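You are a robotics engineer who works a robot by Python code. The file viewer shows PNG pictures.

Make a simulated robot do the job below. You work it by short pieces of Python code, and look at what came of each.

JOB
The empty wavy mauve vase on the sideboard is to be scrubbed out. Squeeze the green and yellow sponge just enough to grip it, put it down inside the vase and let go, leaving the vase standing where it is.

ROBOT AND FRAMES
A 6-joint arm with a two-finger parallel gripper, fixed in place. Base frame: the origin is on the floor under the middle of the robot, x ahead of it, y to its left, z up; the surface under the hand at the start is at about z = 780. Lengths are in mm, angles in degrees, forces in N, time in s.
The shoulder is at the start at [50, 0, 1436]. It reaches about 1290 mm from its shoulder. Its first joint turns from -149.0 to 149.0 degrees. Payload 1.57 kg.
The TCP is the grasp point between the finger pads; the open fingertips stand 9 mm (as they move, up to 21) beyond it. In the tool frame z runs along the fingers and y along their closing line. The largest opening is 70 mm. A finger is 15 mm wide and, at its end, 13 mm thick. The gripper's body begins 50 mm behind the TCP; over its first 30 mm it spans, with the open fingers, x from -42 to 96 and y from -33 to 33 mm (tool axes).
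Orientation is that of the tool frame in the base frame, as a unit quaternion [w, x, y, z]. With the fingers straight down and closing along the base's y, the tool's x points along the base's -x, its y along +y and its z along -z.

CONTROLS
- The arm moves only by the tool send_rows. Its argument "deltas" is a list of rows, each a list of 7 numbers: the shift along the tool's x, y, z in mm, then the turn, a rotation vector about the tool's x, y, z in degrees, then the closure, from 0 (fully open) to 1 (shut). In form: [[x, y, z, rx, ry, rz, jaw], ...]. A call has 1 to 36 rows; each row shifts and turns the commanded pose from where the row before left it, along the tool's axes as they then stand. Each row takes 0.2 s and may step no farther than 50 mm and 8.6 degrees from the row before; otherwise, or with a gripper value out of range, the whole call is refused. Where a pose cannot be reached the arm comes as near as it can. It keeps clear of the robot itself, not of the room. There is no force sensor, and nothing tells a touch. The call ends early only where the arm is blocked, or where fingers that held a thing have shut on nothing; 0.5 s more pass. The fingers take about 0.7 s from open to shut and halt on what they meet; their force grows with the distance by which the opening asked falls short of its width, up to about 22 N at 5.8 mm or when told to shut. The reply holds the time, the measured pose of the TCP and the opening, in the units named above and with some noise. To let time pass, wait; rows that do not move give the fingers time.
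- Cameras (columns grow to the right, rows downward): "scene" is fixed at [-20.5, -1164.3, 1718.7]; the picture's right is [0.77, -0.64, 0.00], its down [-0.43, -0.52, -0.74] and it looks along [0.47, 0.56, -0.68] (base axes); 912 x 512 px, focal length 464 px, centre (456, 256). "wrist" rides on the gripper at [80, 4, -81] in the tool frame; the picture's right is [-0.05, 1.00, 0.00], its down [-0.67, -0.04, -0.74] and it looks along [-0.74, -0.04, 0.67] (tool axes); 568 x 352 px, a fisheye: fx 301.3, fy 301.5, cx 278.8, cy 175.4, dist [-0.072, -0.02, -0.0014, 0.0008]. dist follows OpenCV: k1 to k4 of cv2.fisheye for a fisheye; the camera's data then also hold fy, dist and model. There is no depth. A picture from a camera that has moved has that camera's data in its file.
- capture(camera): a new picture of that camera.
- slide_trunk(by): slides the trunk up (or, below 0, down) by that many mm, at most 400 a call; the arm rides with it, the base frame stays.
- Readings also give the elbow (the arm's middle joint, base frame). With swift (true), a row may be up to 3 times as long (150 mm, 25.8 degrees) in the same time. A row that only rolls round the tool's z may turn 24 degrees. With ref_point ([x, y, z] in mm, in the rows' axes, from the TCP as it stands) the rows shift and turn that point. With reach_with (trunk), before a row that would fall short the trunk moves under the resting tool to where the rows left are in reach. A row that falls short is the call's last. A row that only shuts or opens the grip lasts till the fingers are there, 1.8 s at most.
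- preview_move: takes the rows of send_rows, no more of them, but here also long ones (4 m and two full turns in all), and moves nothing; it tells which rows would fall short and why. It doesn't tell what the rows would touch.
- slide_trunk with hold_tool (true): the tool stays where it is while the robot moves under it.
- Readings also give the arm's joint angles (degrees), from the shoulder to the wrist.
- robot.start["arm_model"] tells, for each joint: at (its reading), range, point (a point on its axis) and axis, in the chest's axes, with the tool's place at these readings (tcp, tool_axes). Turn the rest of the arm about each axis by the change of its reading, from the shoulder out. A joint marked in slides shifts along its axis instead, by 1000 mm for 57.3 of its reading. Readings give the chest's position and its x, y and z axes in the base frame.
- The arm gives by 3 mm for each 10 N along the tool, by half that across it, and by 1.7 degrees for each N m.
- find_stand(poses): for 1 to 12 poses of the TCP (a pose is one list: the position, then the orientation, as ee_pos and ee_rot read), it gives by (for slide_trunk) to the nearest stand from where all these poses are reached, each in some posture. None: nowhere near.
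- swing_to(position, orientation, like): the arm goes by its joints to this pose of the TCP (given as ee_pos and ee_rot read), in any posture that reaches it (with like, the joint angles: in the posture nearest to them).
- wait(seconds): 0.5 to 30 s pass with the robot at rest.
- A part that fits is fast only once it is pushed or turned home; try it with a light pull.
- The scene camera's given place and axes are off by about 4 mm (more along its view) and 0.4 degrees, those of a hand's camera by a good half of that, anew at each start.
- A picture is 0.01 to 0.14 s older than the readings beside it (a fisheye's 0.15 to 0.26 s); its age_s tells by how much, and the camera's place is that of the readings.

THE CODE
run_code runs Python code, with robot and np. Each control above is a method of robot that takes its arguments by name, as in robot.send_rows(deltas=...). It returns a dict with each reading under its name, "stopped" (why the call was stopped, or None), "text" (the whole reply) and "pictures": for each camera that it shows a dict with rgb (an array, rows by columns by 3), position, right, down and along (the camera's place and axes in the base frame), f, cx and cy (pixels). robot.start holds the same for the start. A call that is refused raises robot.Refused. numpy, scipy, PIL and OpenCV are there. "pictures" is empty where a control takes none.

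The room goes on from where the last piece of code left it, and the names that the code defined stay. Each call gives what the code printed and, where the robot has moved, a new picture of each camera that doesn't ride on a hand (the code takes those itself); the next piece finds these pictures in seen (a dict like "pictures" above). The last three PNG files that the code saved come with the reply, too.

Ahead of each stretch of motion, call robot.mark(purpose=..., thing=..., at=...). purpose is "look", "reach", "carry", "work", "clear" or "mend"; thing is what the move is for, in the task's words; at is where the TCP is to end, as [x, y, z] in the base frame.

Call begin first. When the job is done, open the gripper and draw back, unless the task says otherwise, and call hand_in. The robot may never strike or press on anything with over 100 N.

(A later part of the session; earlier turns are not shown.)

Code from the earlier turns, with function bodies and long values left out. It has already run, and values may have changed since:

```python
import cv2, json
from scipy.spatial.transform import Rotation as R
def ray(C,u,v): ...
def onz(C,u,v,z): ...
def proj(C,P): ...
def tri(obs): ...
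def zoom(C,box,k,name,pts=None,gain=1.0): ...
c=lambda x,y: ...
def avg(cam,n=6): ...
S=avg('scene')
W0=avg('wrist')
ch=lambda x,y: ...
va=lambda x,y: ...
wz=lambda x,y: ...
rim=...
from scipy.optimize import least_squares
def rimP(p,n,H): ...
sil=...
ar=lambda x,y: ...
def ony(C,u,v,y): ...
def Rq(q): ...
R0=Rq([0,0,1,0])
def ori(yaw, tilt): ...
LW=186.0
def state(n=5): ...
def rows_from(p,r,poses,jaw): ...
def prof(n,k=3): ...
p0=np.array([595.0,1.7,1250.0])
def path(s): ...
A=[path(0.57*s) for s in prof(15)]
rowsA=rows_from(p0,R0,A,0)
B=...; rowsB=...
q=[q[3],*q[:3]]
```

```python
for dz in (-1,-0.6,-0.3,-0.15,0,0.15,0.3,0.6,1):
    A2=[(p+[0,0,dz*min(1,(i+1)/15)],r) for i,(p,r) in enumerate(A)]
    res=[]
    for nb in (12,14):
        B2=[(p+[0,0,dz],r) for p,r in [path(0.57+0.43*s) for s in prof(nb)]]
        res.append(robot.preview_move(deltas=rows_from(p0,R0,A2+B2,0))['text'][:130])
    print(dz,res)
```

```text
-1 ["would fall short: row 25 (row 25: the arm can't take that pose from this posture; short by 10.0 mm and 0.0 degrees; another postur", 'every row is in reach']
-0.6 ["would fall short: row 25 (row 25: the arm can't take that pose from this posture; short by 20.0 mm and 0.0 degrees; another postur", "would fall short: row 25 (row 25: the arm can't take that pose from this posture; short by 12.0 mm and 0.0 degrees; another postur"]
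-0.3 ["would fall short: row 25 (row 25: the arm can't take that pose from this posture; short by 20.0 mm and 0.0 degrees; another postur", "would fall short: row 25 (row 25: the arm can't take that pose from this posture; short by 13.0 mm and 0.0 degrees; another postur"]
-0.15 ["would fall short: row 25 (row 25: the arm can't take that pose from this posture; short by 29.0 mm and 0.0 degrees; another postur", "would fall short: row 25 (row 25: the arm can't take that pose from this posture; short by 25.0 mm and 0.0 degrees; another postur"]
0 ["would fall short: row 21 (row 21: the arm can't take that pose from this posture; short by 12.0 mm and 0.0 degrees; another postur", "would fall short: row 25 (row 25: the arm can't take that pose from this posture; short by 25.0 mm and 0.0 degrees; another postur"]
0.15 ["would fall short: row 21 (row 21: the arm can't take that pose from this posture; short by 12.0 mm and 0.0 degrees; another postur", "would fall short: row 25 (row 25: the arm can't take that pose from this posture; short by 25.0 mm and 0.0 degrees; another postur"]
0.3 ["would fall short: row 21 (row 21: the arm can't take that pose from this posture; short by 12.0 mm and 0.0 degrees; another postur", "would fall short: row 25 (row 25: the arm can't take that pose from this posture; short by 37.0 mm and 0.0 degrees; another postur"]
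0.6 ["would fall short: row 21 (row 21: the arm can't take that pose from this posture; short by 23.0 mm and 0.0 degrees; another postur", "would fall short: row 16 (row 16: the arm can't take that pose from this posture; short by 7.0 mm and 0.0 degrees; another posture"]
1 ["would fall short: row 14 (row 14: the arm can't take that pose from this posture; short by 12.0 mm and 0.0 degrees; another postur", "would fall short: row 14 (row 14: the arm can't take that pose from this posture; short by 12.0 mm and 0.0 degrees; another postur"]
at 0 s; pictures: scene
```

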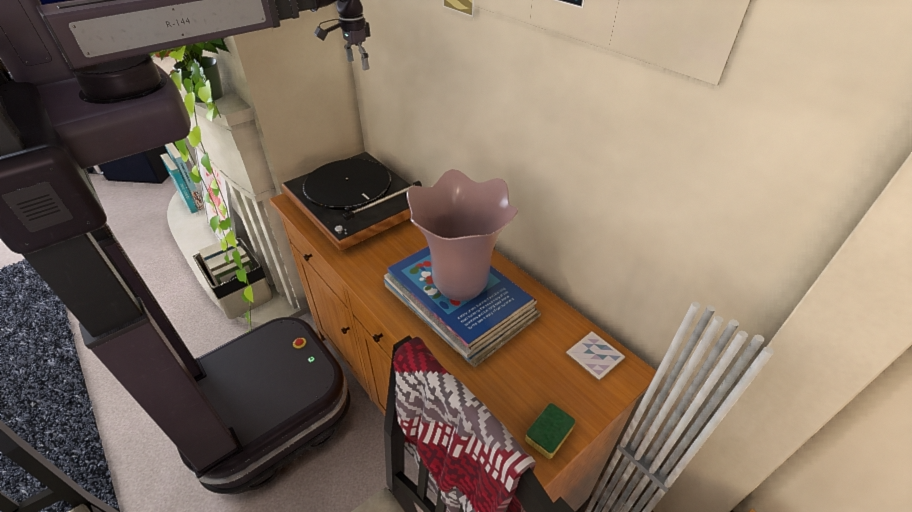

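```python
def tuned(p,r,poses,jaw,rng=np.arange(-4,4.01,0.5),verbose=True):
    P=np.array([p]+[q[0] for q in poses]); s=np.cumsum(np.linalg.norm(np.diff(P,axis=0),axis=1)); s=s/max(s[-1],1e-6)
    mk=lambda dz:rows_from(p,r,[(q[0]+[0,0,dz*k],q[1]) for q,k in zip(poses,s)],jaw)
    ok=[dz for dz in rng if robot.preview_move(deltas=mk(dz))['text'].startswith('every')]
    if verbose: print('ok dz',np.array(ok))
    if not ok: return None
    return mk(ok[len(ok)//2])
B=[path(0.57+0.43*s) for s in prof(12)]
tuned(p0,R0,A+B,0)
rowsA=tuned(p0,R0,A,0)
```

```text
ok dz [-3.5 -3.  -2.5 -2.  -1.5]
ok dz [-2.  -1.5 -1.  -0.5  0.   0.5]
at 0 s; pictures: scene
```

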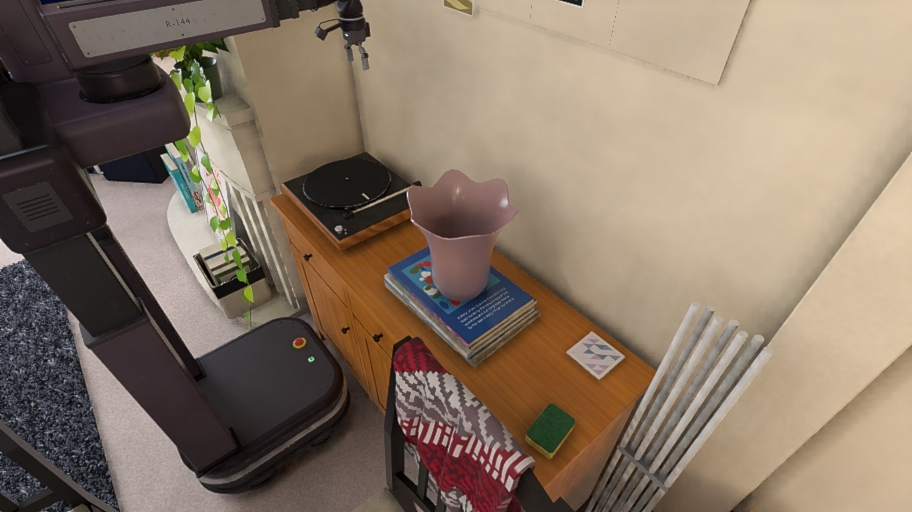

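```python
rowsA=tuned(p0,R0,A,0,rng=[-1.0])
robot.mark(purpose='reach',thing='green and yellow sponge',at=[459,-927,802])
r=robot.send_rows(deltas=rowsA); print(r['text'])
S1=avg('scene'); W1=avg('wrist')
print({k:v for k,v in W1.items() if k!='rgb'})
pts=proj(W1,rimP([529,-527,118.8,8.6,11.8,0],6,1105)[::15])
zoom(W1,(0,0,568,352),3,'w1.png',pts)
```

```text
ok dz [-1.]
time_s: 1.9
ee_pos: [549.9, -173.4, 1252.2]
ee_rot: [-0.059, -0.023, 0.998, -0.001]
width: 69.8
joint angles: [18.4, 0.0, 2.0, 2.0, -2.4, -96.3, -21.2]
elbow: [478.0, -142.1, 1438.1]
out of reach, approached as far as the arm can: row 6 (row 6: the arm can't take that pose from this posture; short by 23.0 mm and 1.0 degrees)
joints allow a turn about the tool's z of: [190.0, -150.0]
trunk travel left (down, up): [-931.0, 39.0]
chest position: [-1.0, -0.7, 1435.8]
chest axes: [[1.0, 0.0, 0.0002], [0.0, 1.0, 0.0002], [-0.0002, -0.0002, 1.0]]
{'position': array([ 478.8, -173.8, 1340.1]), 'right': array([ 0.,  1., -0.]), 'down': array([ 0.8, -0. ,  0.7]), 'along': array([ 0.7, -0. , -0.8]), 'f': 301.3, 'cx': 278.8, 'cy': 175.4, 'fy': 301.5, 'dist': array([-0.1, -0. , -0. ,  0. ]), 'model': 'fisheye', 'age_s': 0.216}
at 2 s; pictures: scene, w1.png
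```

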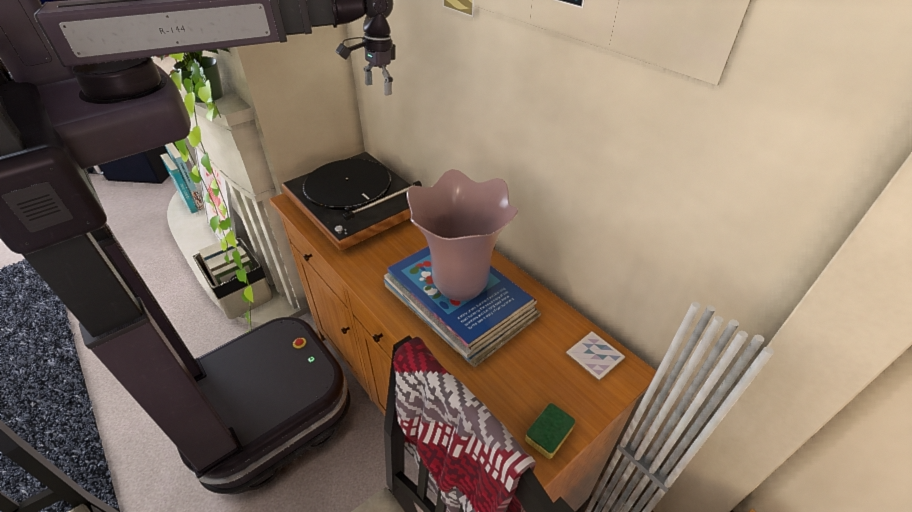

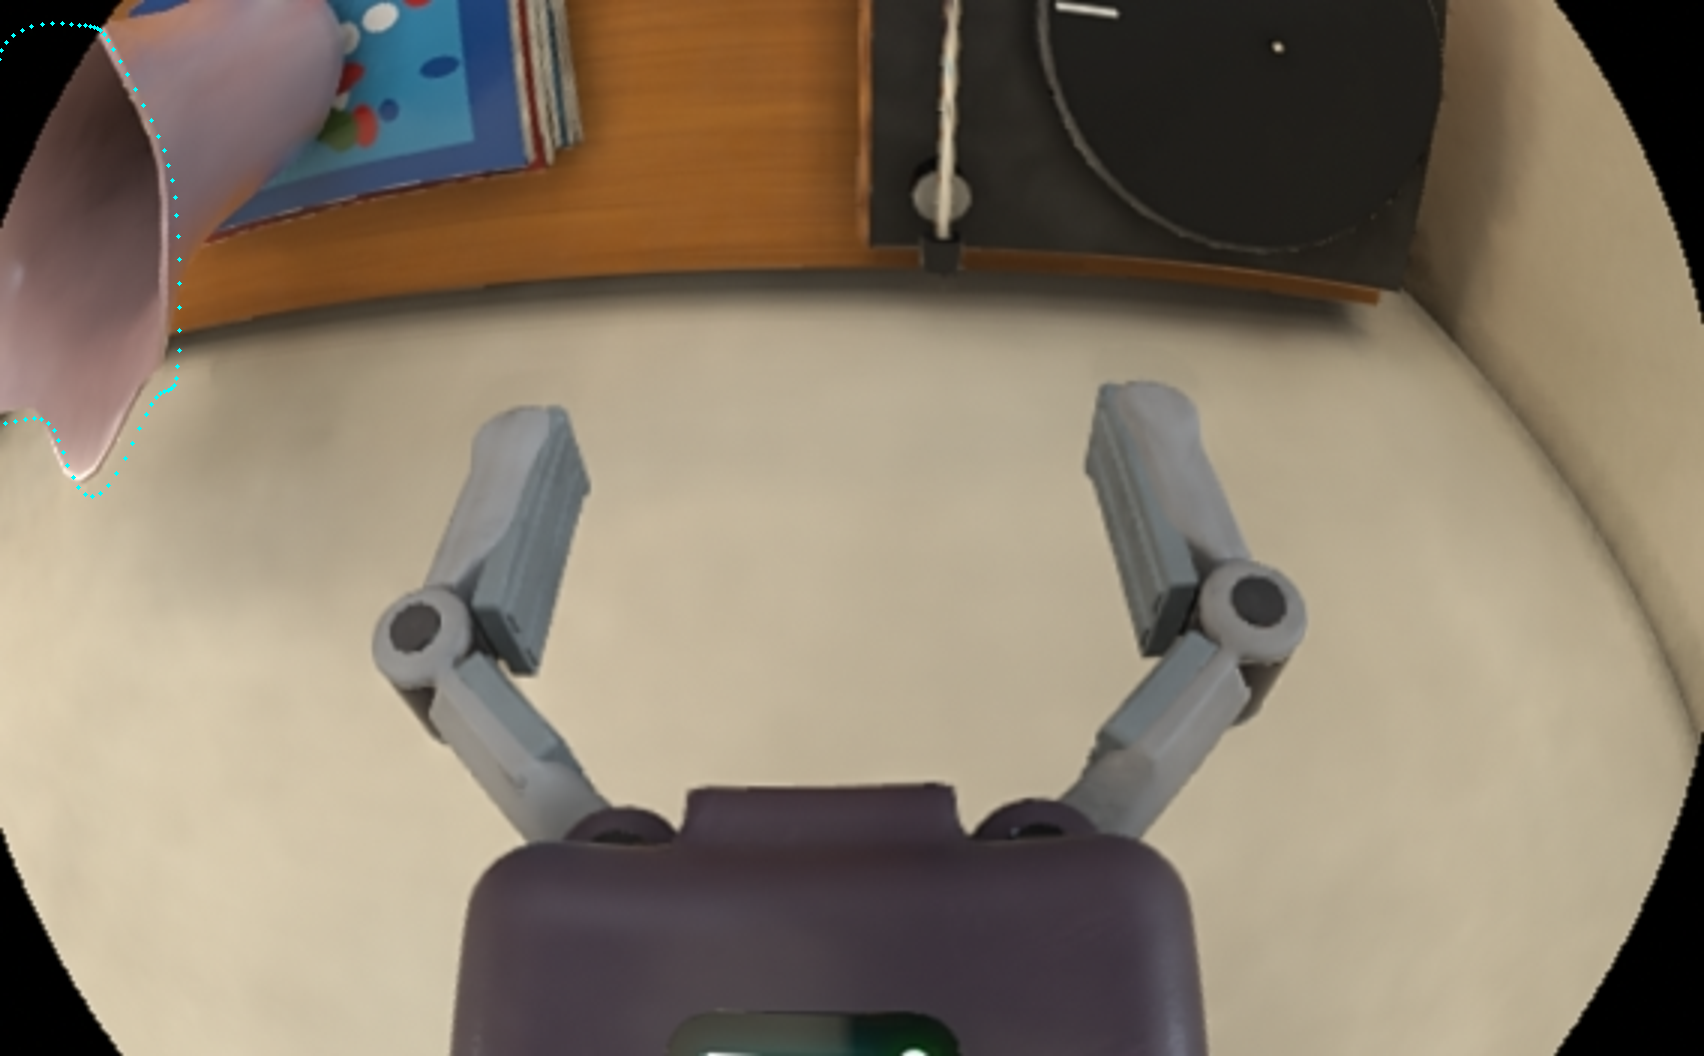

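```python
AM=robot.start['arm_model']
def fk(q):
    p=np.array(AM['tcp'],float); M=np.array(AM['tool_axes']).T
    for i in reversed(range(7)):
        d=q[i]-AM['at'][i]; ax=np.array(AM['axis'][i]); pt=np.array(AM['point'][i])
        if not ax.any(): continue
        if AM['slides'][i]: p=p+ax*d*1000/57.296
        else:
            Q=R.from_rotvec(ax*np.radians(d)); p=pt+Q.apply(p-pt); M=Q.as_matrix()@M
    return p,R.from_matrix(M)
def ik(xy,Q):
    full=lambda v:[v[0],0,v[1],v[1],v[2],v[3],v[4]]
    def f(v):
        p,r=fk(full(v)); return np.r_[p[:2]+[-0.9,-0.5]-xy[:2],(r.inv()*Q).as_rotvec(degrees=True)*5]
    v=least_squares(f,[45,8,0,-90,-45]).x
    return [float(x) for x in full(v)],fk(full(v))[0][2]
def quat(Q):
    q=Q.as_quat(); return [float(q[3]),*map(float,q[:3])]
Q=ori(8,20); j,dz=ik(np.array([484,-528.]),Q); print(np.array(j),dz)
r=robot.swing_to(position=[484,-528,1435.7+dz],orientation=quat(Q),like=j); print(r['text'])
S2=avg('scene'); W2=avg('wrist')
pts=proj(W2,rimP([529,-527,118.8,8.6,11.8,0],6,1105)[::15])
zoom(W2,(0,0,568,352),3,'w2.png',pts)
```

```text
[  46.2    0.     6.8    6.8  -16.4 -101.5  -55.8] -174.7881781429158
time_s: 4.7
ee_pos: [485.4, -528.9, 1260.7]
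ee_rot: [-0.175, -0.069, 0.982, -0.012]
width: 69.8
joint angles: [46.2, 0.0, 6.9, 6.9, -16.5, -101.6, -55.9]
elbow: [479.2, -446.0, 1438.5]
trunk travel left (down, up): [-931.0, 39.0]
chest position: [-0.7, -0.4, 1435.4]
chest axes: [[1.0, 0.0, 0.0], [0.0, 1.0, 0.0], [0.0, 0.0, 1.0]]
at 5 s; pictures: scene, w2.png
```

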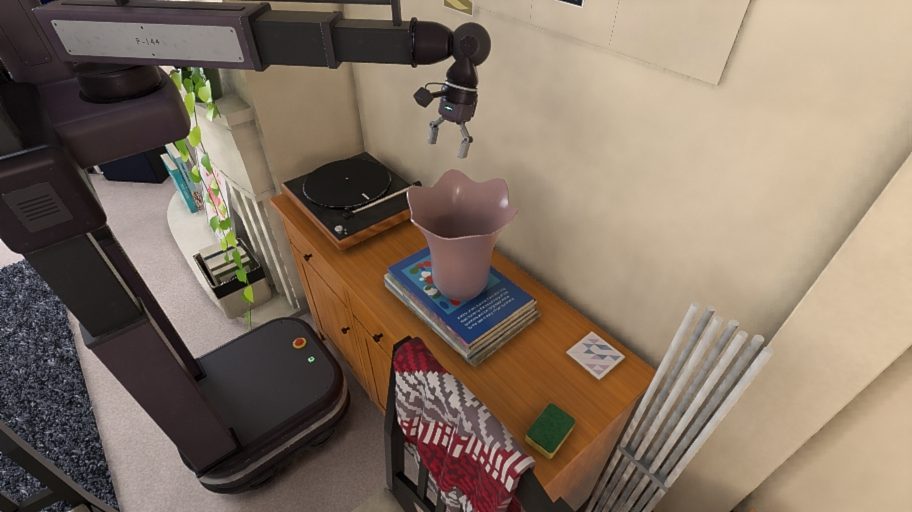

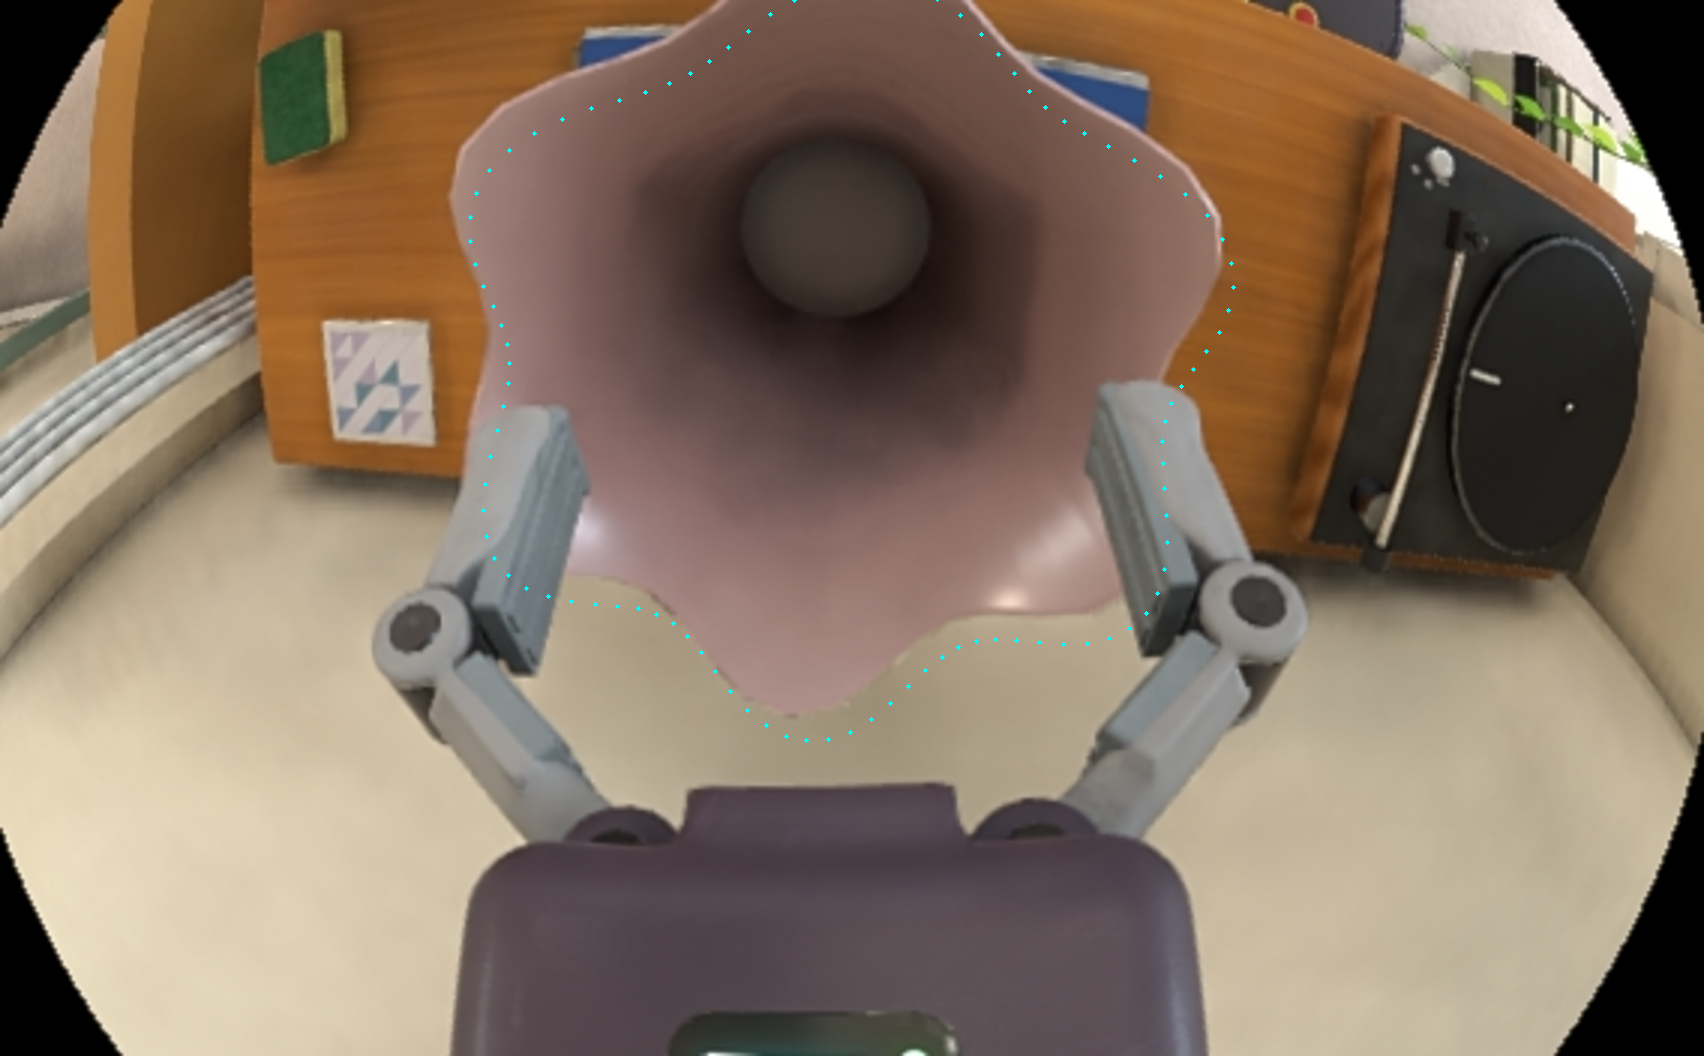

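```python
P2,Q2,_,_=state(8)
T=lambda P,Q,pts:P+Q.apply(np.array(pts,float))
pts=proj(S2,T(P2,Q2,[[0,0,0],[0,41,9],[0,-41,9],[0,0,-186],[80,4,-81]]))
print(pts)
zoom(S2,(320,0,500,170),8,'a.png',pts,gain=1.6)
zoom(W2,(70,0,170,165),8,'b.png')
zoom(W2,(220,20,340,130),10,'c.png',gain=2)
```

```text
Traceback (most recent call last):
  File "code12", line 2, in <module>
    P2,Q2,_,_=state(8)
              ~~~~~^^^
  File "code6", line 9, in state
    p=np.mean([l['ee_pos'] for l in L],0); r=R.concatenate([Rq(l['ee_rot']) for l in L]).mean()
               ~^^^^^^^^^^
KeyError: 'ee_pos'
at 5 s; pictures: none, as the robot has not moved
```

```python
P2,Q2=np.array(r['ee_pos']),Rq(r['ee_rot'])
camM=lambda C:np.c_[C['right'],C['down'],C['along']]
for C,P,Q in ((W0,np.array([595.0,1.7,1250.2]),R0),(W1,np.array([549.9,-173.4,1252.2]),Rq([-0.059,-0.023,0.998,-0.001])),(W2,P2,Q2)):
    print(Q.inv().apply(C['position']-P),(Q.inv().as_matrix()@camM(C)).round(4).tolist())
print([robot.capture(camera='wrist')['pictures']['wrist']['position'].tolist() for _ in range(4)])
T=lambda P,Q,pts:P+Q.apply(np.array(pts,float))
pts=proj(S2,T(P2,Q2,[[0,0,0],[0,41,9],[0,-41,9],[0,0,-186],[80,4,-81]]))
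print(pts)
zoom(S2,(320,0,500,170),8,'a.png',pts,gain=1.6)
zoom(W2,(70,0,170,165),8,'b.png')
zoom(W2,(220,20,340,130),10,'c.png',gain=2)
```

```text
[ 80.5   3.2 -79.3] [[-0.0521, -0.6665, -0.7437], [0.9987, -0.0338, -0.0395], [0.0011, -0.7448, 0.6673]]
[ 80.9   2.9 -78.9] [[-0.0519, -0.6665, -0.7436], [0.9987, -0.0345, -0.0387], [0.0001, -0.7447, 0.6674]]
[ 82.4   4.4 -79.6] [[-0.0535, -0.6653, -0.7446], [0.9986, -0.0355, -0.04], [0.0002, -0.7457, 0.6663]]
[[435.5, -531.6, 1363.9], [435.5, -531.6, 1363.9], [435.5, -531.6, 1363.9], [435.5, -531.6, 1363.9]]
[[445.2 148.2]
 [429.3 145.6]
 [459.8 159.9]
 [468.3  46.9]
 [424.3 104.7]]
at 5 s; pictures: a.png, b.png, c.png
```

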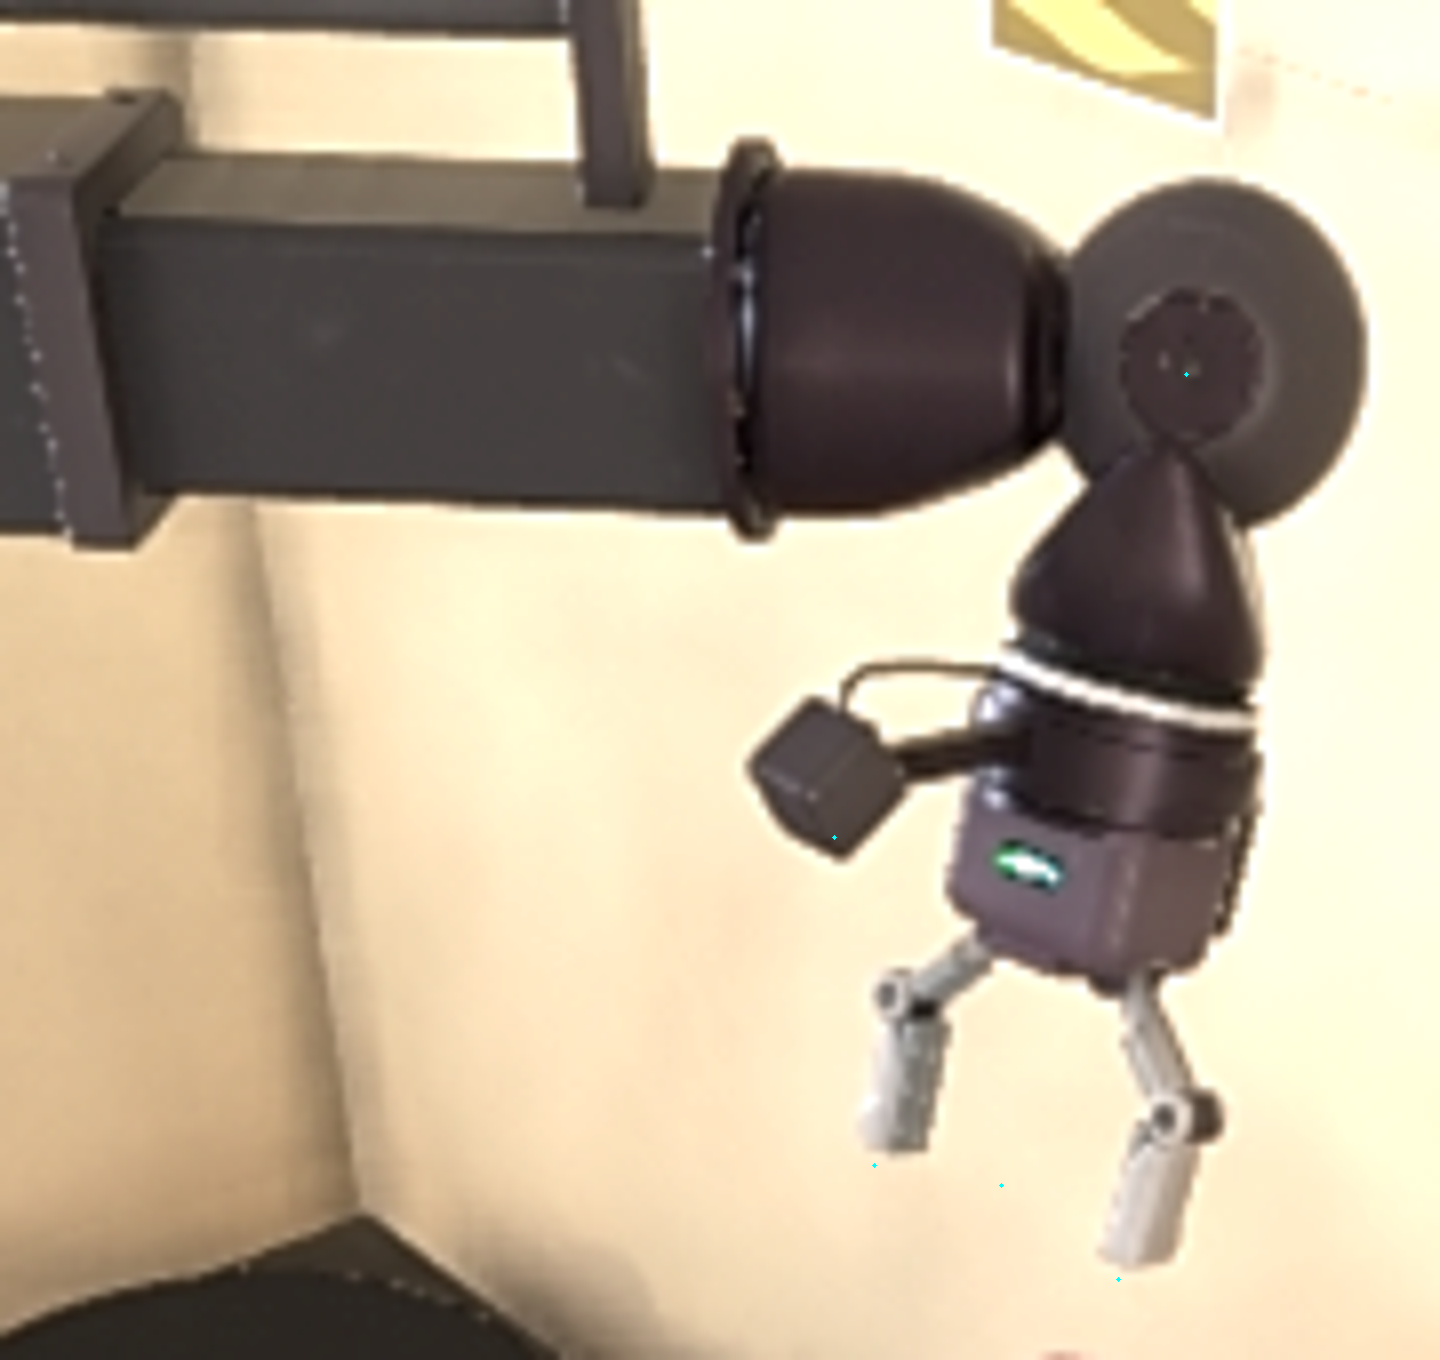

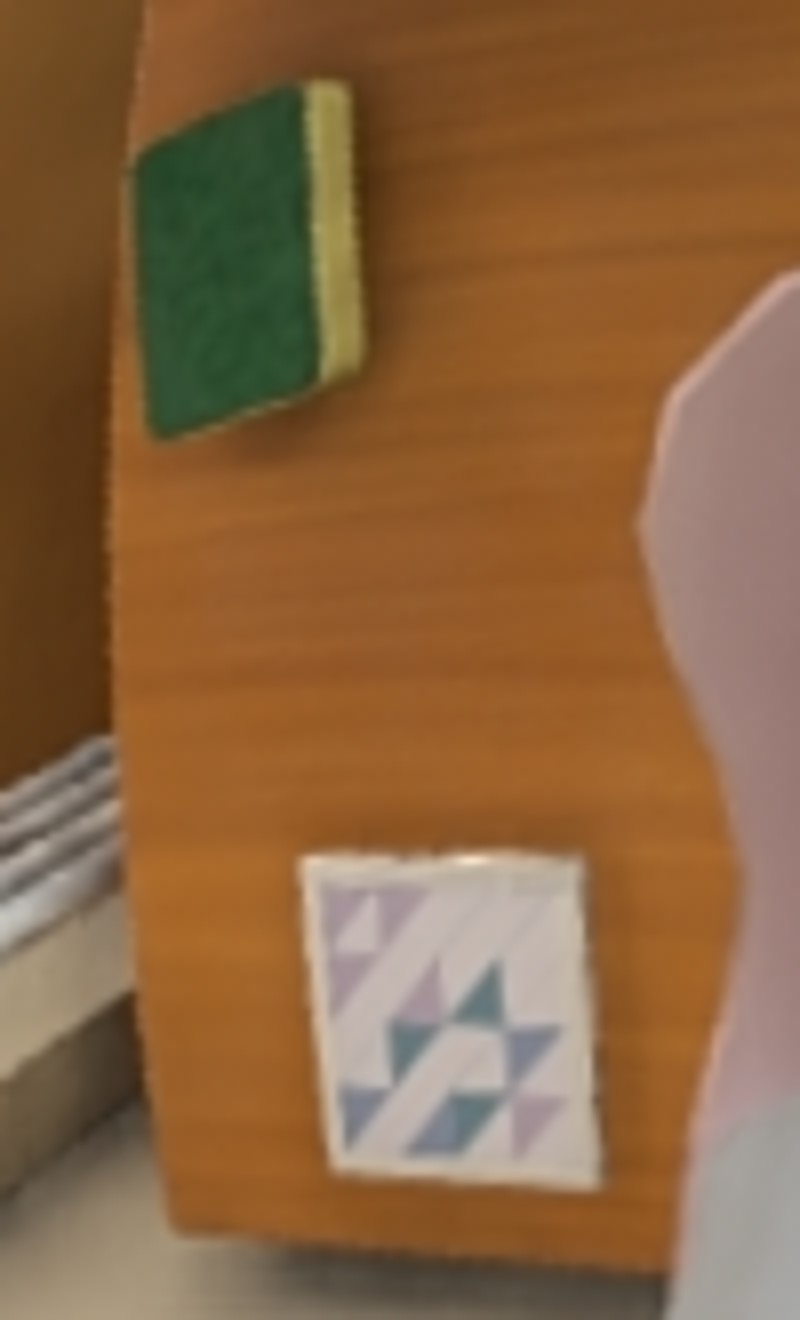

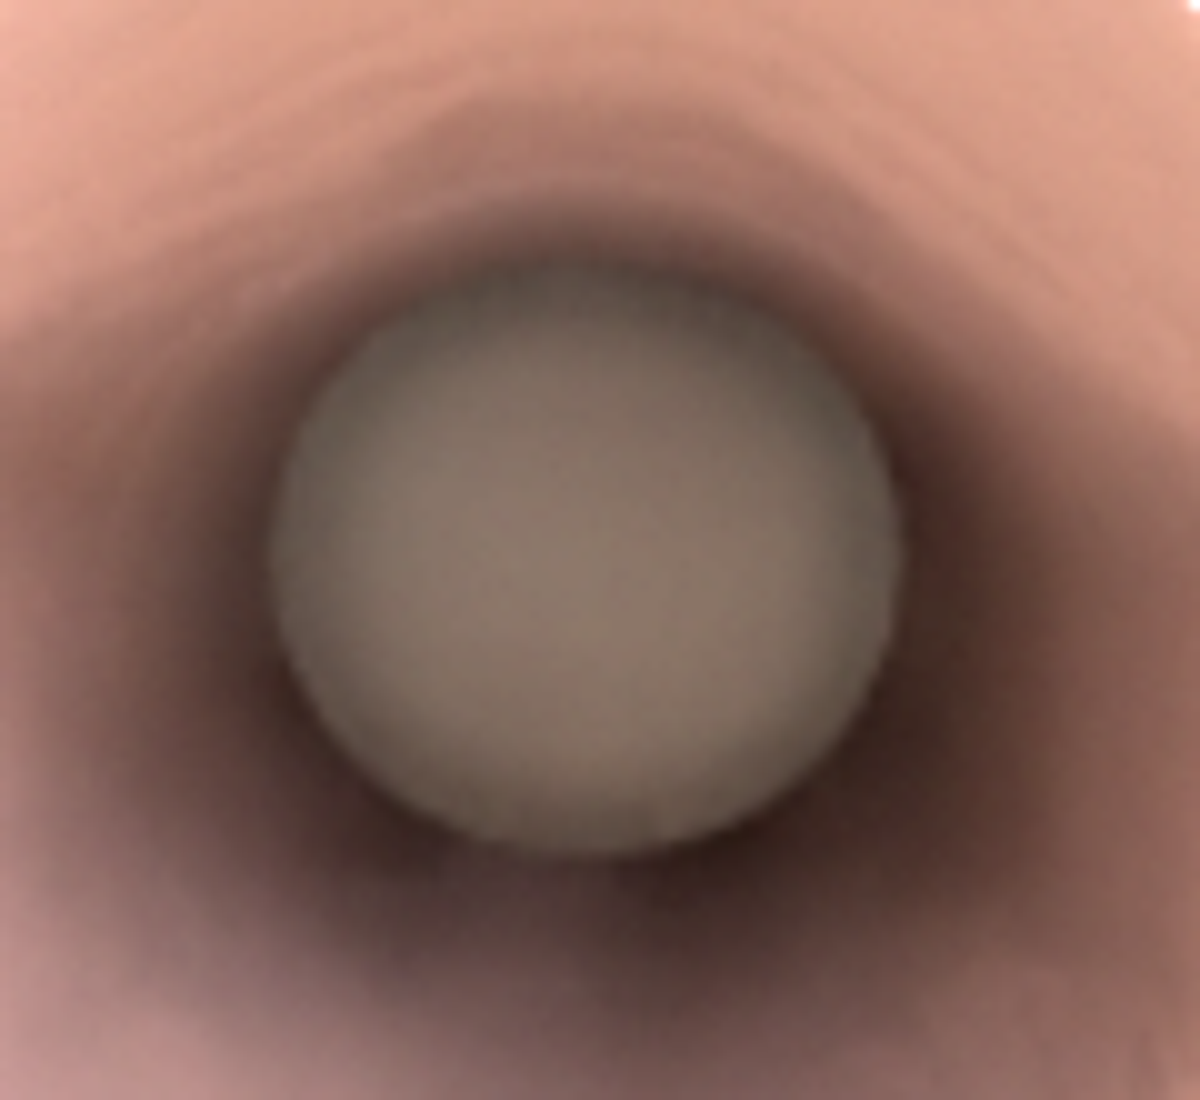

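```python
w3=lambda x,y:(x/3,y/3); bz=lambda x,y:(70+x/8,y/8); az=lambda x,y:(320+x/8,y/8); a0=lambda x,y:(220+x/8,y/8); spz=lambda x,y:(510+x/12,390+y/12); cz=lambda x,y:(220+x/10,20+y/10)
CAM={'S':S,'W0':W0,'W1':W1,'W2':W2}
feat={
'co1':{'S':ch(756,125),'W0':wz(131,771),'W2':bz(603,1190)},
'co2':{'S':ch(855,200),'W0':wz(47,826),'W2':bz(331,1174)},
'co3':{'S':ch(779,266),'W2':bz(297,855)},
'co4':{'S':ch(679,187),'W2':bz(582,857)},
'book':{'S':va(1146,1108),'W0':wz(131,615)},
'pic':{'S':va(886,968),'W0':wz(243,480)},
'bookfar':{'S':c(72,513),'W2':w3(1149,90)},
'pic2':{'W0':wz(643,256),'W1':w3(473,141)},
'dot':{'W0':wz(565,114),'W1':w3(439,66)},
'dotw':{'W0':wz(452,40),'W1':w3(380,17)},
'spindle':{'S':(1387/4,715/4),'W1':w3(1278,47),'W2':w3(1569,407)},
'knob':{'S':(1353/4,913/4),'W2':w3(1441,161)},
'tcorner':{'W0':(811/2,89/2),'W1':w3(1379,304),'W2':w3(1551,578)},
}
known=[(T(P2,Q2,[0,40,9]),az(896,1146)),(T(P2,Q2,[0,-40,9]),az(1138,1260)),([595,41.7,1241],a0(1045,488)),([595,-38.3,1241],a0(1167,553))]
rimW2=np.array([w3(*p) for p in [(722,2),(690,25),(640,50),(570,72),(503,103),(460,148),(450,195),(462,250),(484,300),(487,345),(476,400),(575,575),(615,578),(660,595),(700,650),(745,698),(795,714),(845,704),(900,660),(950,621),(1000,614),(1070,613),(1110,603),(1168,365),(1195,315),(1222,260),(1220,215),(1190,168),(1140,128),(1080,95),(1020,52),(975,3)]])
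rimW1=np.array([w3(*p) for p in [(104,35),(130,85),(155,140),(165,200),(165,280),(166,350),(140,395),(105,460),(80,481),(62,460),(48,422),(30,409),(3,413)]])
def adj(C,x):
    M=camM(C); D=dict(C); D['position']=C['position']+M@x[:3]
    M=M@R.from_rotvec(x[3:6],degrees=True).as_matrix(); D['right'],D['down'],D['along']=M.T
    return D
def curve_d(curve,pts):
    a=curve[:-1];b=curve[1:];ab=b-a
    t=np.clip(((pts[:,None]-a)*ab).sum(2)/((ab*ab).sum(1)+1e-12),0,1)
    d=pts[:,None]-(a+t[...,None]*ab); n=np.linalg.norm(d,axis=2); i=n.argmin(1); k=np.arange(len(pts))
    return n[k,i]*np.sign(ab[i,0]*d[k,i,1]-ab[i,1]*d[k,i,0])
th=np.linspace(0,2*np.pi,300)
def cams(x):
    out={'S':adj(S,x[:6])}
    for i,k in enumerate([k for k in CAM if k!='S']): out[k]=adj(CAM[k],x[6:12]+x[19+6*i:25+6*i])
    return out
def BA():
    nw=len(CAM)-1; o=19+6*nw
    def res(x):
        C=cams(x); e=[x[:3]/4,x[3:6]/.35,x[6:9]/2,x[9:12]/.2,x[19:o]/np.tile([.7,.7,.7,.08,.08,.08],nw)]
        rp=rimP(x[12:18],6,x[18])
        e+=[curve_d(proj(C['S'],rp),rim)/.8,curve_d(proj(C['W2'],rp),rimW2)/1.2,curve_d(proj(C['W1'],rp),rimW1)/1.2]
        for P,uv in known: e.append((proj(C['S'],P)[0]-uv)/.5)
        for i,(k,ob) in enumerate(feat.items()):
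            for cn,uv in ob.items(): e.append((proj(C[cn],x[o+3*i:o+3*i+3])[0]-uv)/.5)
        return np.concatenate(e)
    x0=np.r_[np.zeros(12),522,-532,118,8.6,11.8,0,1108,np.zeros(6*nw),np.concatenate([tri([(CAM[cn],*uv) for cn,uv in ob.items()])[0] for ob in feat.values()])]
    s=least_squares(res,x0,loss='soft_l1'); x=s.x
    with np.printoptions(precision=2):
        print('cost',s.cost,len(s.fun),'scene',x[:6],'wrist',x[6:12],'\nvase',x[12:19],'sd',np.sqrt(np.diag(np.linalg.inv(s.jac.T@s.jac)))[12:19])
    for i,k in enumerate(feat): print(k,x[o+3*i:o+3*i+3])
    return x,cams(x)
X,CC=BA()
for z in (855,865,885,905):
    P=np.array([onz(CC['W2'],*cz(*p),z) for p in [(270,555),(903,555),(585,858),(585,255)]]); print(z,P.mean(0),np.linalg.norm(P[0]-P[1]))
for n,a,b in (('far',(490,145),(322,390)),('right',(795,360),(150,448)),('near',(495,755),(130,160)),('left',(190,520),(295,80))):
    print(n,tri([(CC['S'],*spz(*a)),(CC['W2'],*bz(*b))]))
print(onz(CC['W2'],*bz(170,1232),780),onz(CC['W2'],*bz(352,90),780),onz(CC['W2'],*bz(366,360),780))
for z in (900,950,1000): print(z,'chair',onz(CC['S'],*ch(210,137),z),onz(CC['S'],*ch(243,147),z))
```

```text
cost 18.42193129242178 178 scene [-1.87  5.38 -6.77 -0.05 -0.15 -0.26] wrist [ 0.72  0.09 -0.83 -0.06 -0.2   0.06] 
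vase [ 518.19 -532.66  119.      8.33   11.67    0.   1106.65] sd [1.56 1.81 0.52 0.34 0.53 0.01 1.61]
co1 [ 707.9 -825.1  785.7]
co2 [ 708.  -923.8  786.4]
co3 [ 607.2 -923.2  789.9]
co4 [ 608.7 -824.7  785.1]
book [ 627.6 -688.   849.9]
pic [ 607.  -591.5  850.3]
bookfar [ 407.9 -360.3  847.4]
pic2 [ 607.5 -396.6  843.9]
dot [ 554.  -413.6  842.2]
dotw [ 509.9 -450.8  843.6]
spindle [535.4  76.  860. ]
knob [ 388.3 -128.8  850.3]
tcorner [739.7 256.9 773.6]
855 [ 518.  -533.8  855. ] 107.78923949379359
865 [ 516.4 -533.8  865. ] 105.673939282931
885 [ 513.2 -533.7  885. ] 101.44333886120594
905 [ 510.  -533.5  905. ] 97.21273843948083
far (array([ 467.4, -897.1,  808. ]), [np.float64(0.1779969288572971), np.float64(0.17799692885724916)])
right (array([ 475.8, -959.9,  811.4]), [np.float64(0.32118775598558325), np.float64(0.3211877559855974)])
near (array([ 384.2, -973.9,  811.6]), [np.float64(1.6195836985964738), np.float64(1.6195836985965668)])
left (array([ 373.7, -912.6,  810.5]), [np.float64(0.008275504621046495), np.float64(0.008275504621246661)])
[  735.2 -1003.2   780. ] [ 377.8 -911.2  780. ] [ 461.7 -899.4  780. ]
900 chair [ 300.6 -618.7  900. ] [ 313.8 -641.5  900. ]
950 chair [ 280.6 -652.4  950. ] [ 293.  -673.7  950. ]
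1000 chair [ 260.6 -686.  1000. ] [ 272.2 -705.9 1000. ]
at 5 s; pictures: none, as the robot has not moved
```

```python
Q=ori(9,20); j,dz=ik(np.array([451,-931.]),Q); print(np.array(j),dz)
robot.mark(purpose='reach',thing='green and yellow sponge',at=[452,-932,801])
r=robot.swing_to(position=[451,-931,1435.6+dz],orientation=quat(Q),like=j); print(r['text'])
P3,Q3=np.array(r['ee_pos']),Rq(r['ee_rot'])
S3=avg('scene'); W3=avg('wrist')
zoom(W3,(0,0,568,352),3,'w3.png')
zoom(S3,(200,0,700,320),3,'s3.png',gain=1.6)
```

```text
[ 63.2   0.   15.8  15.8 -19.1 -96.  -73.2] -174.7860157039457
time_s: 6.9
ee_pos: [450.8, -930.1, 1260.7]
ee_rot: [-0.172, -0.075, 0.982, -0.014]
width: 69.8
joint angles: [63.3, 0.0, 15.8, 15.8, -19.0, -96.0, -73.1]
elbow: [467.9, -827.3, 1433.7]
trunk travel left (down, up): [-931.0, 39.0]
chest position: [-0.8, -0.4, 1435.6]
chest axes: [[1.0, 0.0, 0.0001], [0.0, 1.0, 0.0], [-0.0001, 0.0, 1.0]]
at 7 s; pictures: scene, w3.png, s3.png
```

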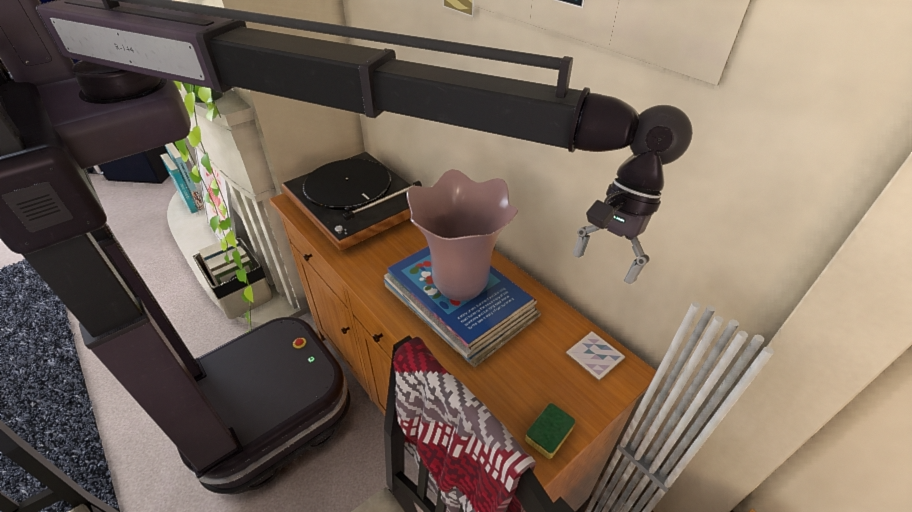

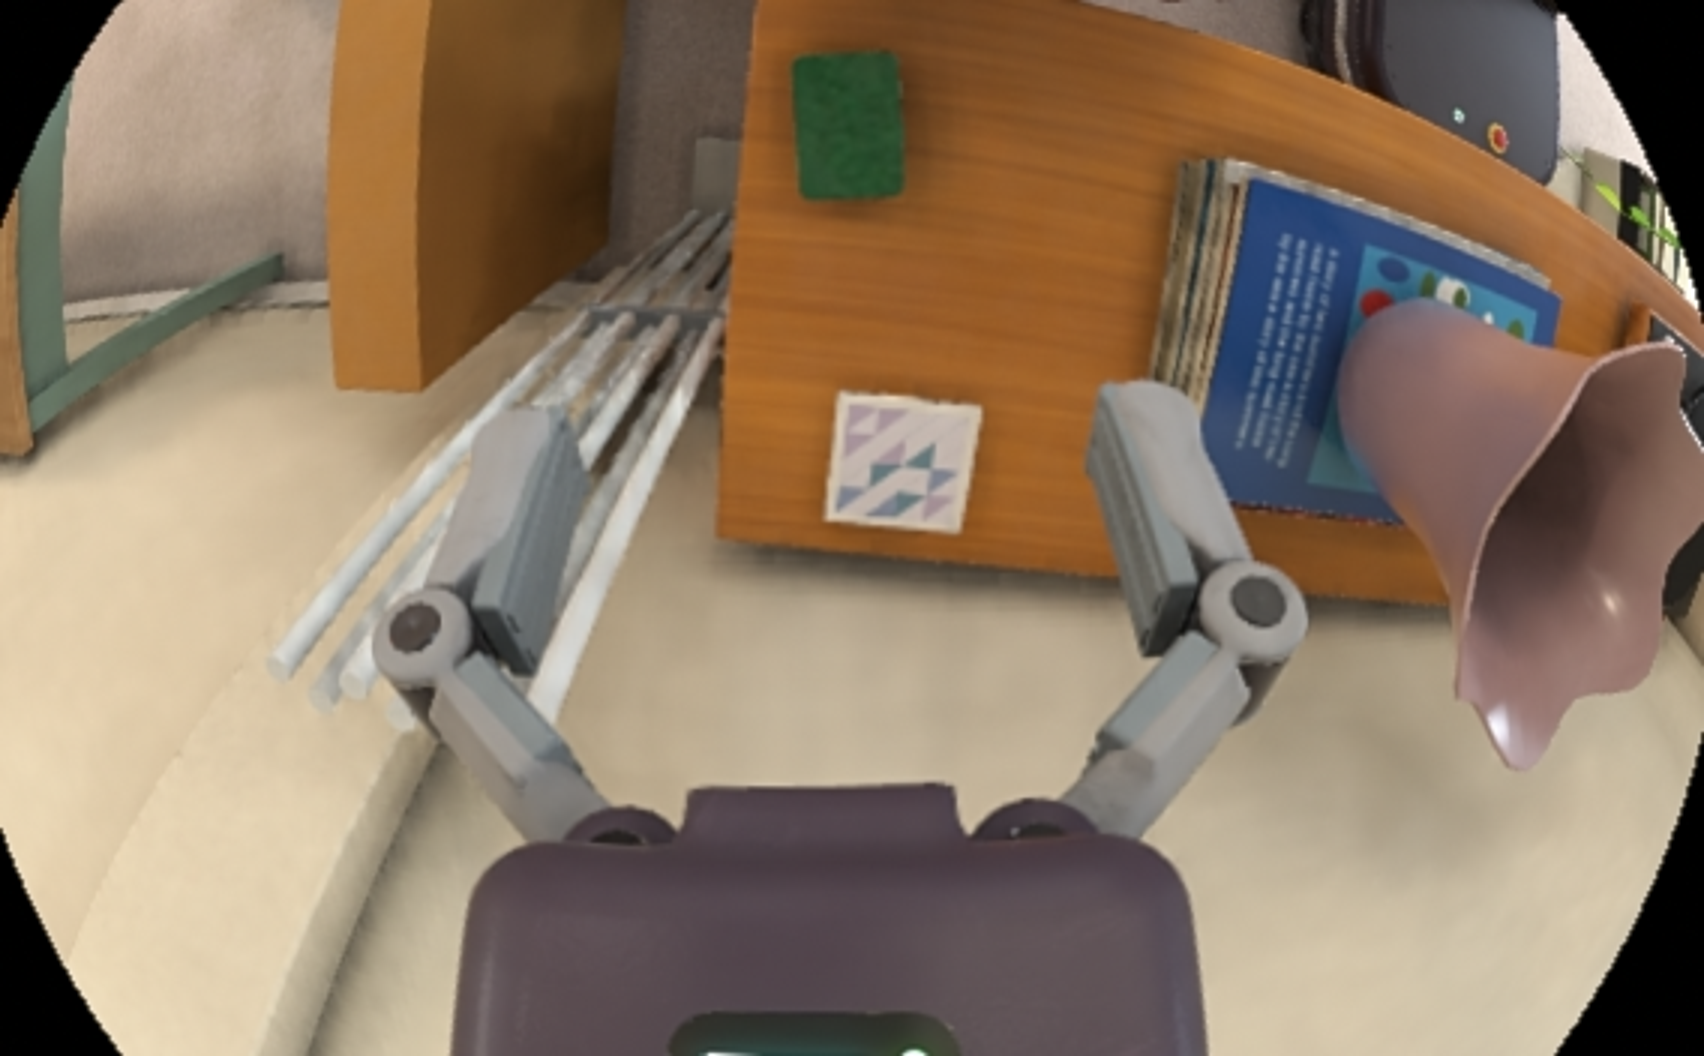

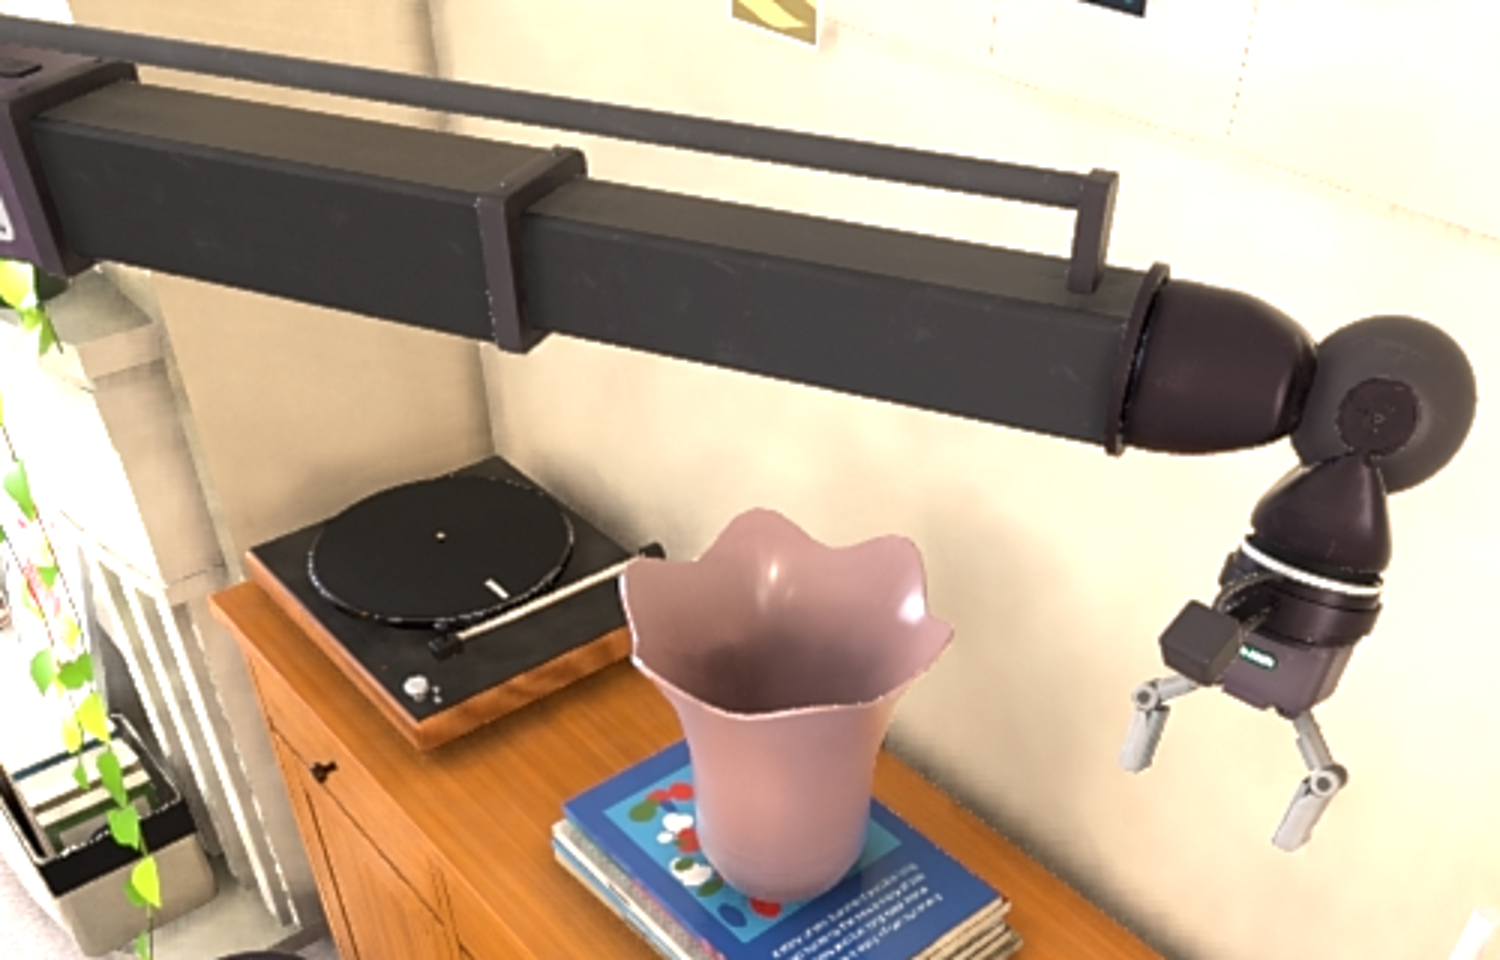

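```python
s3=lambda x,y:(200+x/3,y/3)
CAM['W3']=W3
for k,p in (('co1',(961,533)),('co2',(825,520)),('co3',(839,391)),('co4',(982,406)),('pic',(1307,480)),('bookfar',(1561,298))): feat[k]['W3']=w3(*p)
feat['tc2']={'W2':bz(170,1232),'W3':w3(716,537)}
feat['booknear']={'S':(350+708/6,320+145/6),'W3':w3(1250,178)}
feat['bluedot']={'S':va(435,1160),'W3':w3(1393,270)}
feat['estop']={'S':(299.5,342.5),'W2':w3(1303,16),'W3':w3(1500,138)}
known+=[(T(P3,Q3,[0,40,9]),s3(1135,765)),(T(P3,Q3,[0,-40,9]),s3(1288,843))]
X,CC=BA()
# arm section: intersect the collar's corners with the plane across the arm
a=np.radians(-63.25); e=np.array([np.cos(a),np.sin(a),0]); nrm=np.array([-e[1],e[0],0]); sh=np.array([49.3,-0.4,1435.6])
def fitbox(obs,r0):
    f=lambda v:np.concatenate([proj(CC['S'],sh+e*v[0]+nrm*sy*v[1]+[0,0,sz*v[2]])[0]-s3(*uv) for sy,sz,uv in obs])
    s=least_squares(f,[r0,35,38]); return s.x,s.fun
print('collar',fitbox([(-1,1,(505,198)),(1,1,(582,151)),(-1,-1,(525,353))],640))
print('inner',fitbox([(-1,1,(520,214)),(1,1,(580,177)),(-1,-1,(532,329))],640))
print('flange',proj(CC['S'],[sh+e*932+[0,0,40],sh+e*932-[0,0,40]]),s3(1160,264),s3(1115,455))
rp=rimP(X[12:18],6,X[18]); dd=(rp-sh)@nrm; print('rim dist to arm axis',dd.min(),(rp[dd.argmin()]-sh)@e)
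def green_contour(C,box,k=6):
    im=cv2.resize(C['rgb'][box[1]:box[3],box[0]:box[2]].astype(np.float32),None,fx=k,fy=k,interpolation=cv2.INTER_CUBIC)
    g=im[...,0]; core=(im[...,1]>im[...,0]*1.3); 
    lo=np.median(g[core]); ring=cv2.dilate(core.astype('uint8'),np.ones((6*k,6*k)))>cv2.dilate(core.astype('uint8'),np.ones((4*k,4*k)))
    hi=np.median(g[ring]); m=((g<(lo+hi)/2)&(cv2.dilate(core.astype('uint8'),np.ones((4*k,4*k)))>0)).astype('uint8')
    cn=max(cv2.findContours(m,cv2.RETR_EXTERNAL,cv2.CHAIN_APPROX_NONE)[0],key=len)[:,0]
    return (cn+.5)/k+box[:2]
def sdf(P,v):
    d=P[:,:2]-v[:2]; a=np.radians(v[2]); q=np.abs(np.c_[d@[np.cos(a),np.sin(a)],d@[-np.sin(a),np.cos(a)]])-(np.array(v[3:5])/2-v[5])
    return np.linalg.norm(np.maximum(q,0),axis=1)+np.minimum(q.max(1),0)-v[5]
def fitsp(C,cn,z):
    P=np.array([onz(C,*p,z) for p in cn[::5]]); s=least_squares(lambda v:sdf(P,v),[425,-936,9,94,63,7],loss='soft_l1'); return s.x,round(np.std(s.fun),2)
cn3=green_contour(W3,(255,8,312,76)); cnS=green_contour(S,(524,398,580,456))
for z in (806,810,814): print(z,fitsp(CC['W3'],cn3,z),fitsp(CC['S'],cnS,z))
zoom(W3,(250,0,430,80),8,'a.png',cn3[::10])
```

```text
cost 24.351956335114956 218 scene [-1.18  3.62 -1.53 -0.05 -0.21 -0.29] wrist [ 3.06  0.99 -0.33 -0.16 -0.09  0.17] 
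vase [ 519.78 -529.85  118.86    8.33   11.64   -0.   1105.95] sd [1.39 1.54 0.41 0.34 0.53 0.01 1.39]
co1 [ 709.6 -820.7  785.8]
co2 [ 709.9 -919.9  785.8]
co3 [ 609.3 -919.7  789.1]
co4 [ 610.5 -820.9  784.5]
book [ 629.4 -684.5  849.2]
pic [ 607.8 -588.6  849.7]
bookfar [ 410.2 -356.9  846.1]
pic2 [ 609.2 -392.8  844.3]
dot [ 555.9 -409.8  842.4]
dotw [ 511.8 -446.9  843.6]
spindle [537.9  81.  858. ]
knob [ 390.5 -124.6  848.4]
tcorner [742.  260.5 774.9]
tc2 [ 737.3 -999.7  778.7]
booknear [ 412.2 -685.7  847.1]
bluedot [ 443.3 -560.   849.5]
estop [207.9  44.2 278.3]
collar (array([633.4,  36.2,  38. ]), array([ 0.2,  0.2,  0. , -0.7, -0.1, -0.5]))
inner (array([635.2,  28.9,  28. ]), array([-0.1,  0.4, -0.1, -0.8,  0.4, -0.5]))
flange [[587.9  90.6]
 [576.6 147.4]] (586.6666666666667, 88.0) (571.6666666666667, 151.66666666666666)
rim dist to arm axis 63.97426596591182 646.8940824347471
806 (array([ 427.6, -931.8,    9. ,   94.7,   64.5,   10.4]), np.float64(0.53)) (array([ 427.6, -931.7,    8.7,   95.9,   63.8,    8.8]), np.float64(0.31))
810 (array([ 427.4, -931.7,    9. ,   94. ,   64. ,   10.3]), np.float64(0.53)) (array([ 425.6, -932.7,    8.7,   95.5,   63.5,    8.8]), np.float64(0.31))
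814 (array([ 427.2, -931.7,    9. ,   93.3,   63.6,   10.3]), np.float64(0.53)) (array([ 423.6, -933.8,    8.7,   95.1,   63.2,    8.8]), np.float64(0.31))
at 7 s; pictures: a.png
```

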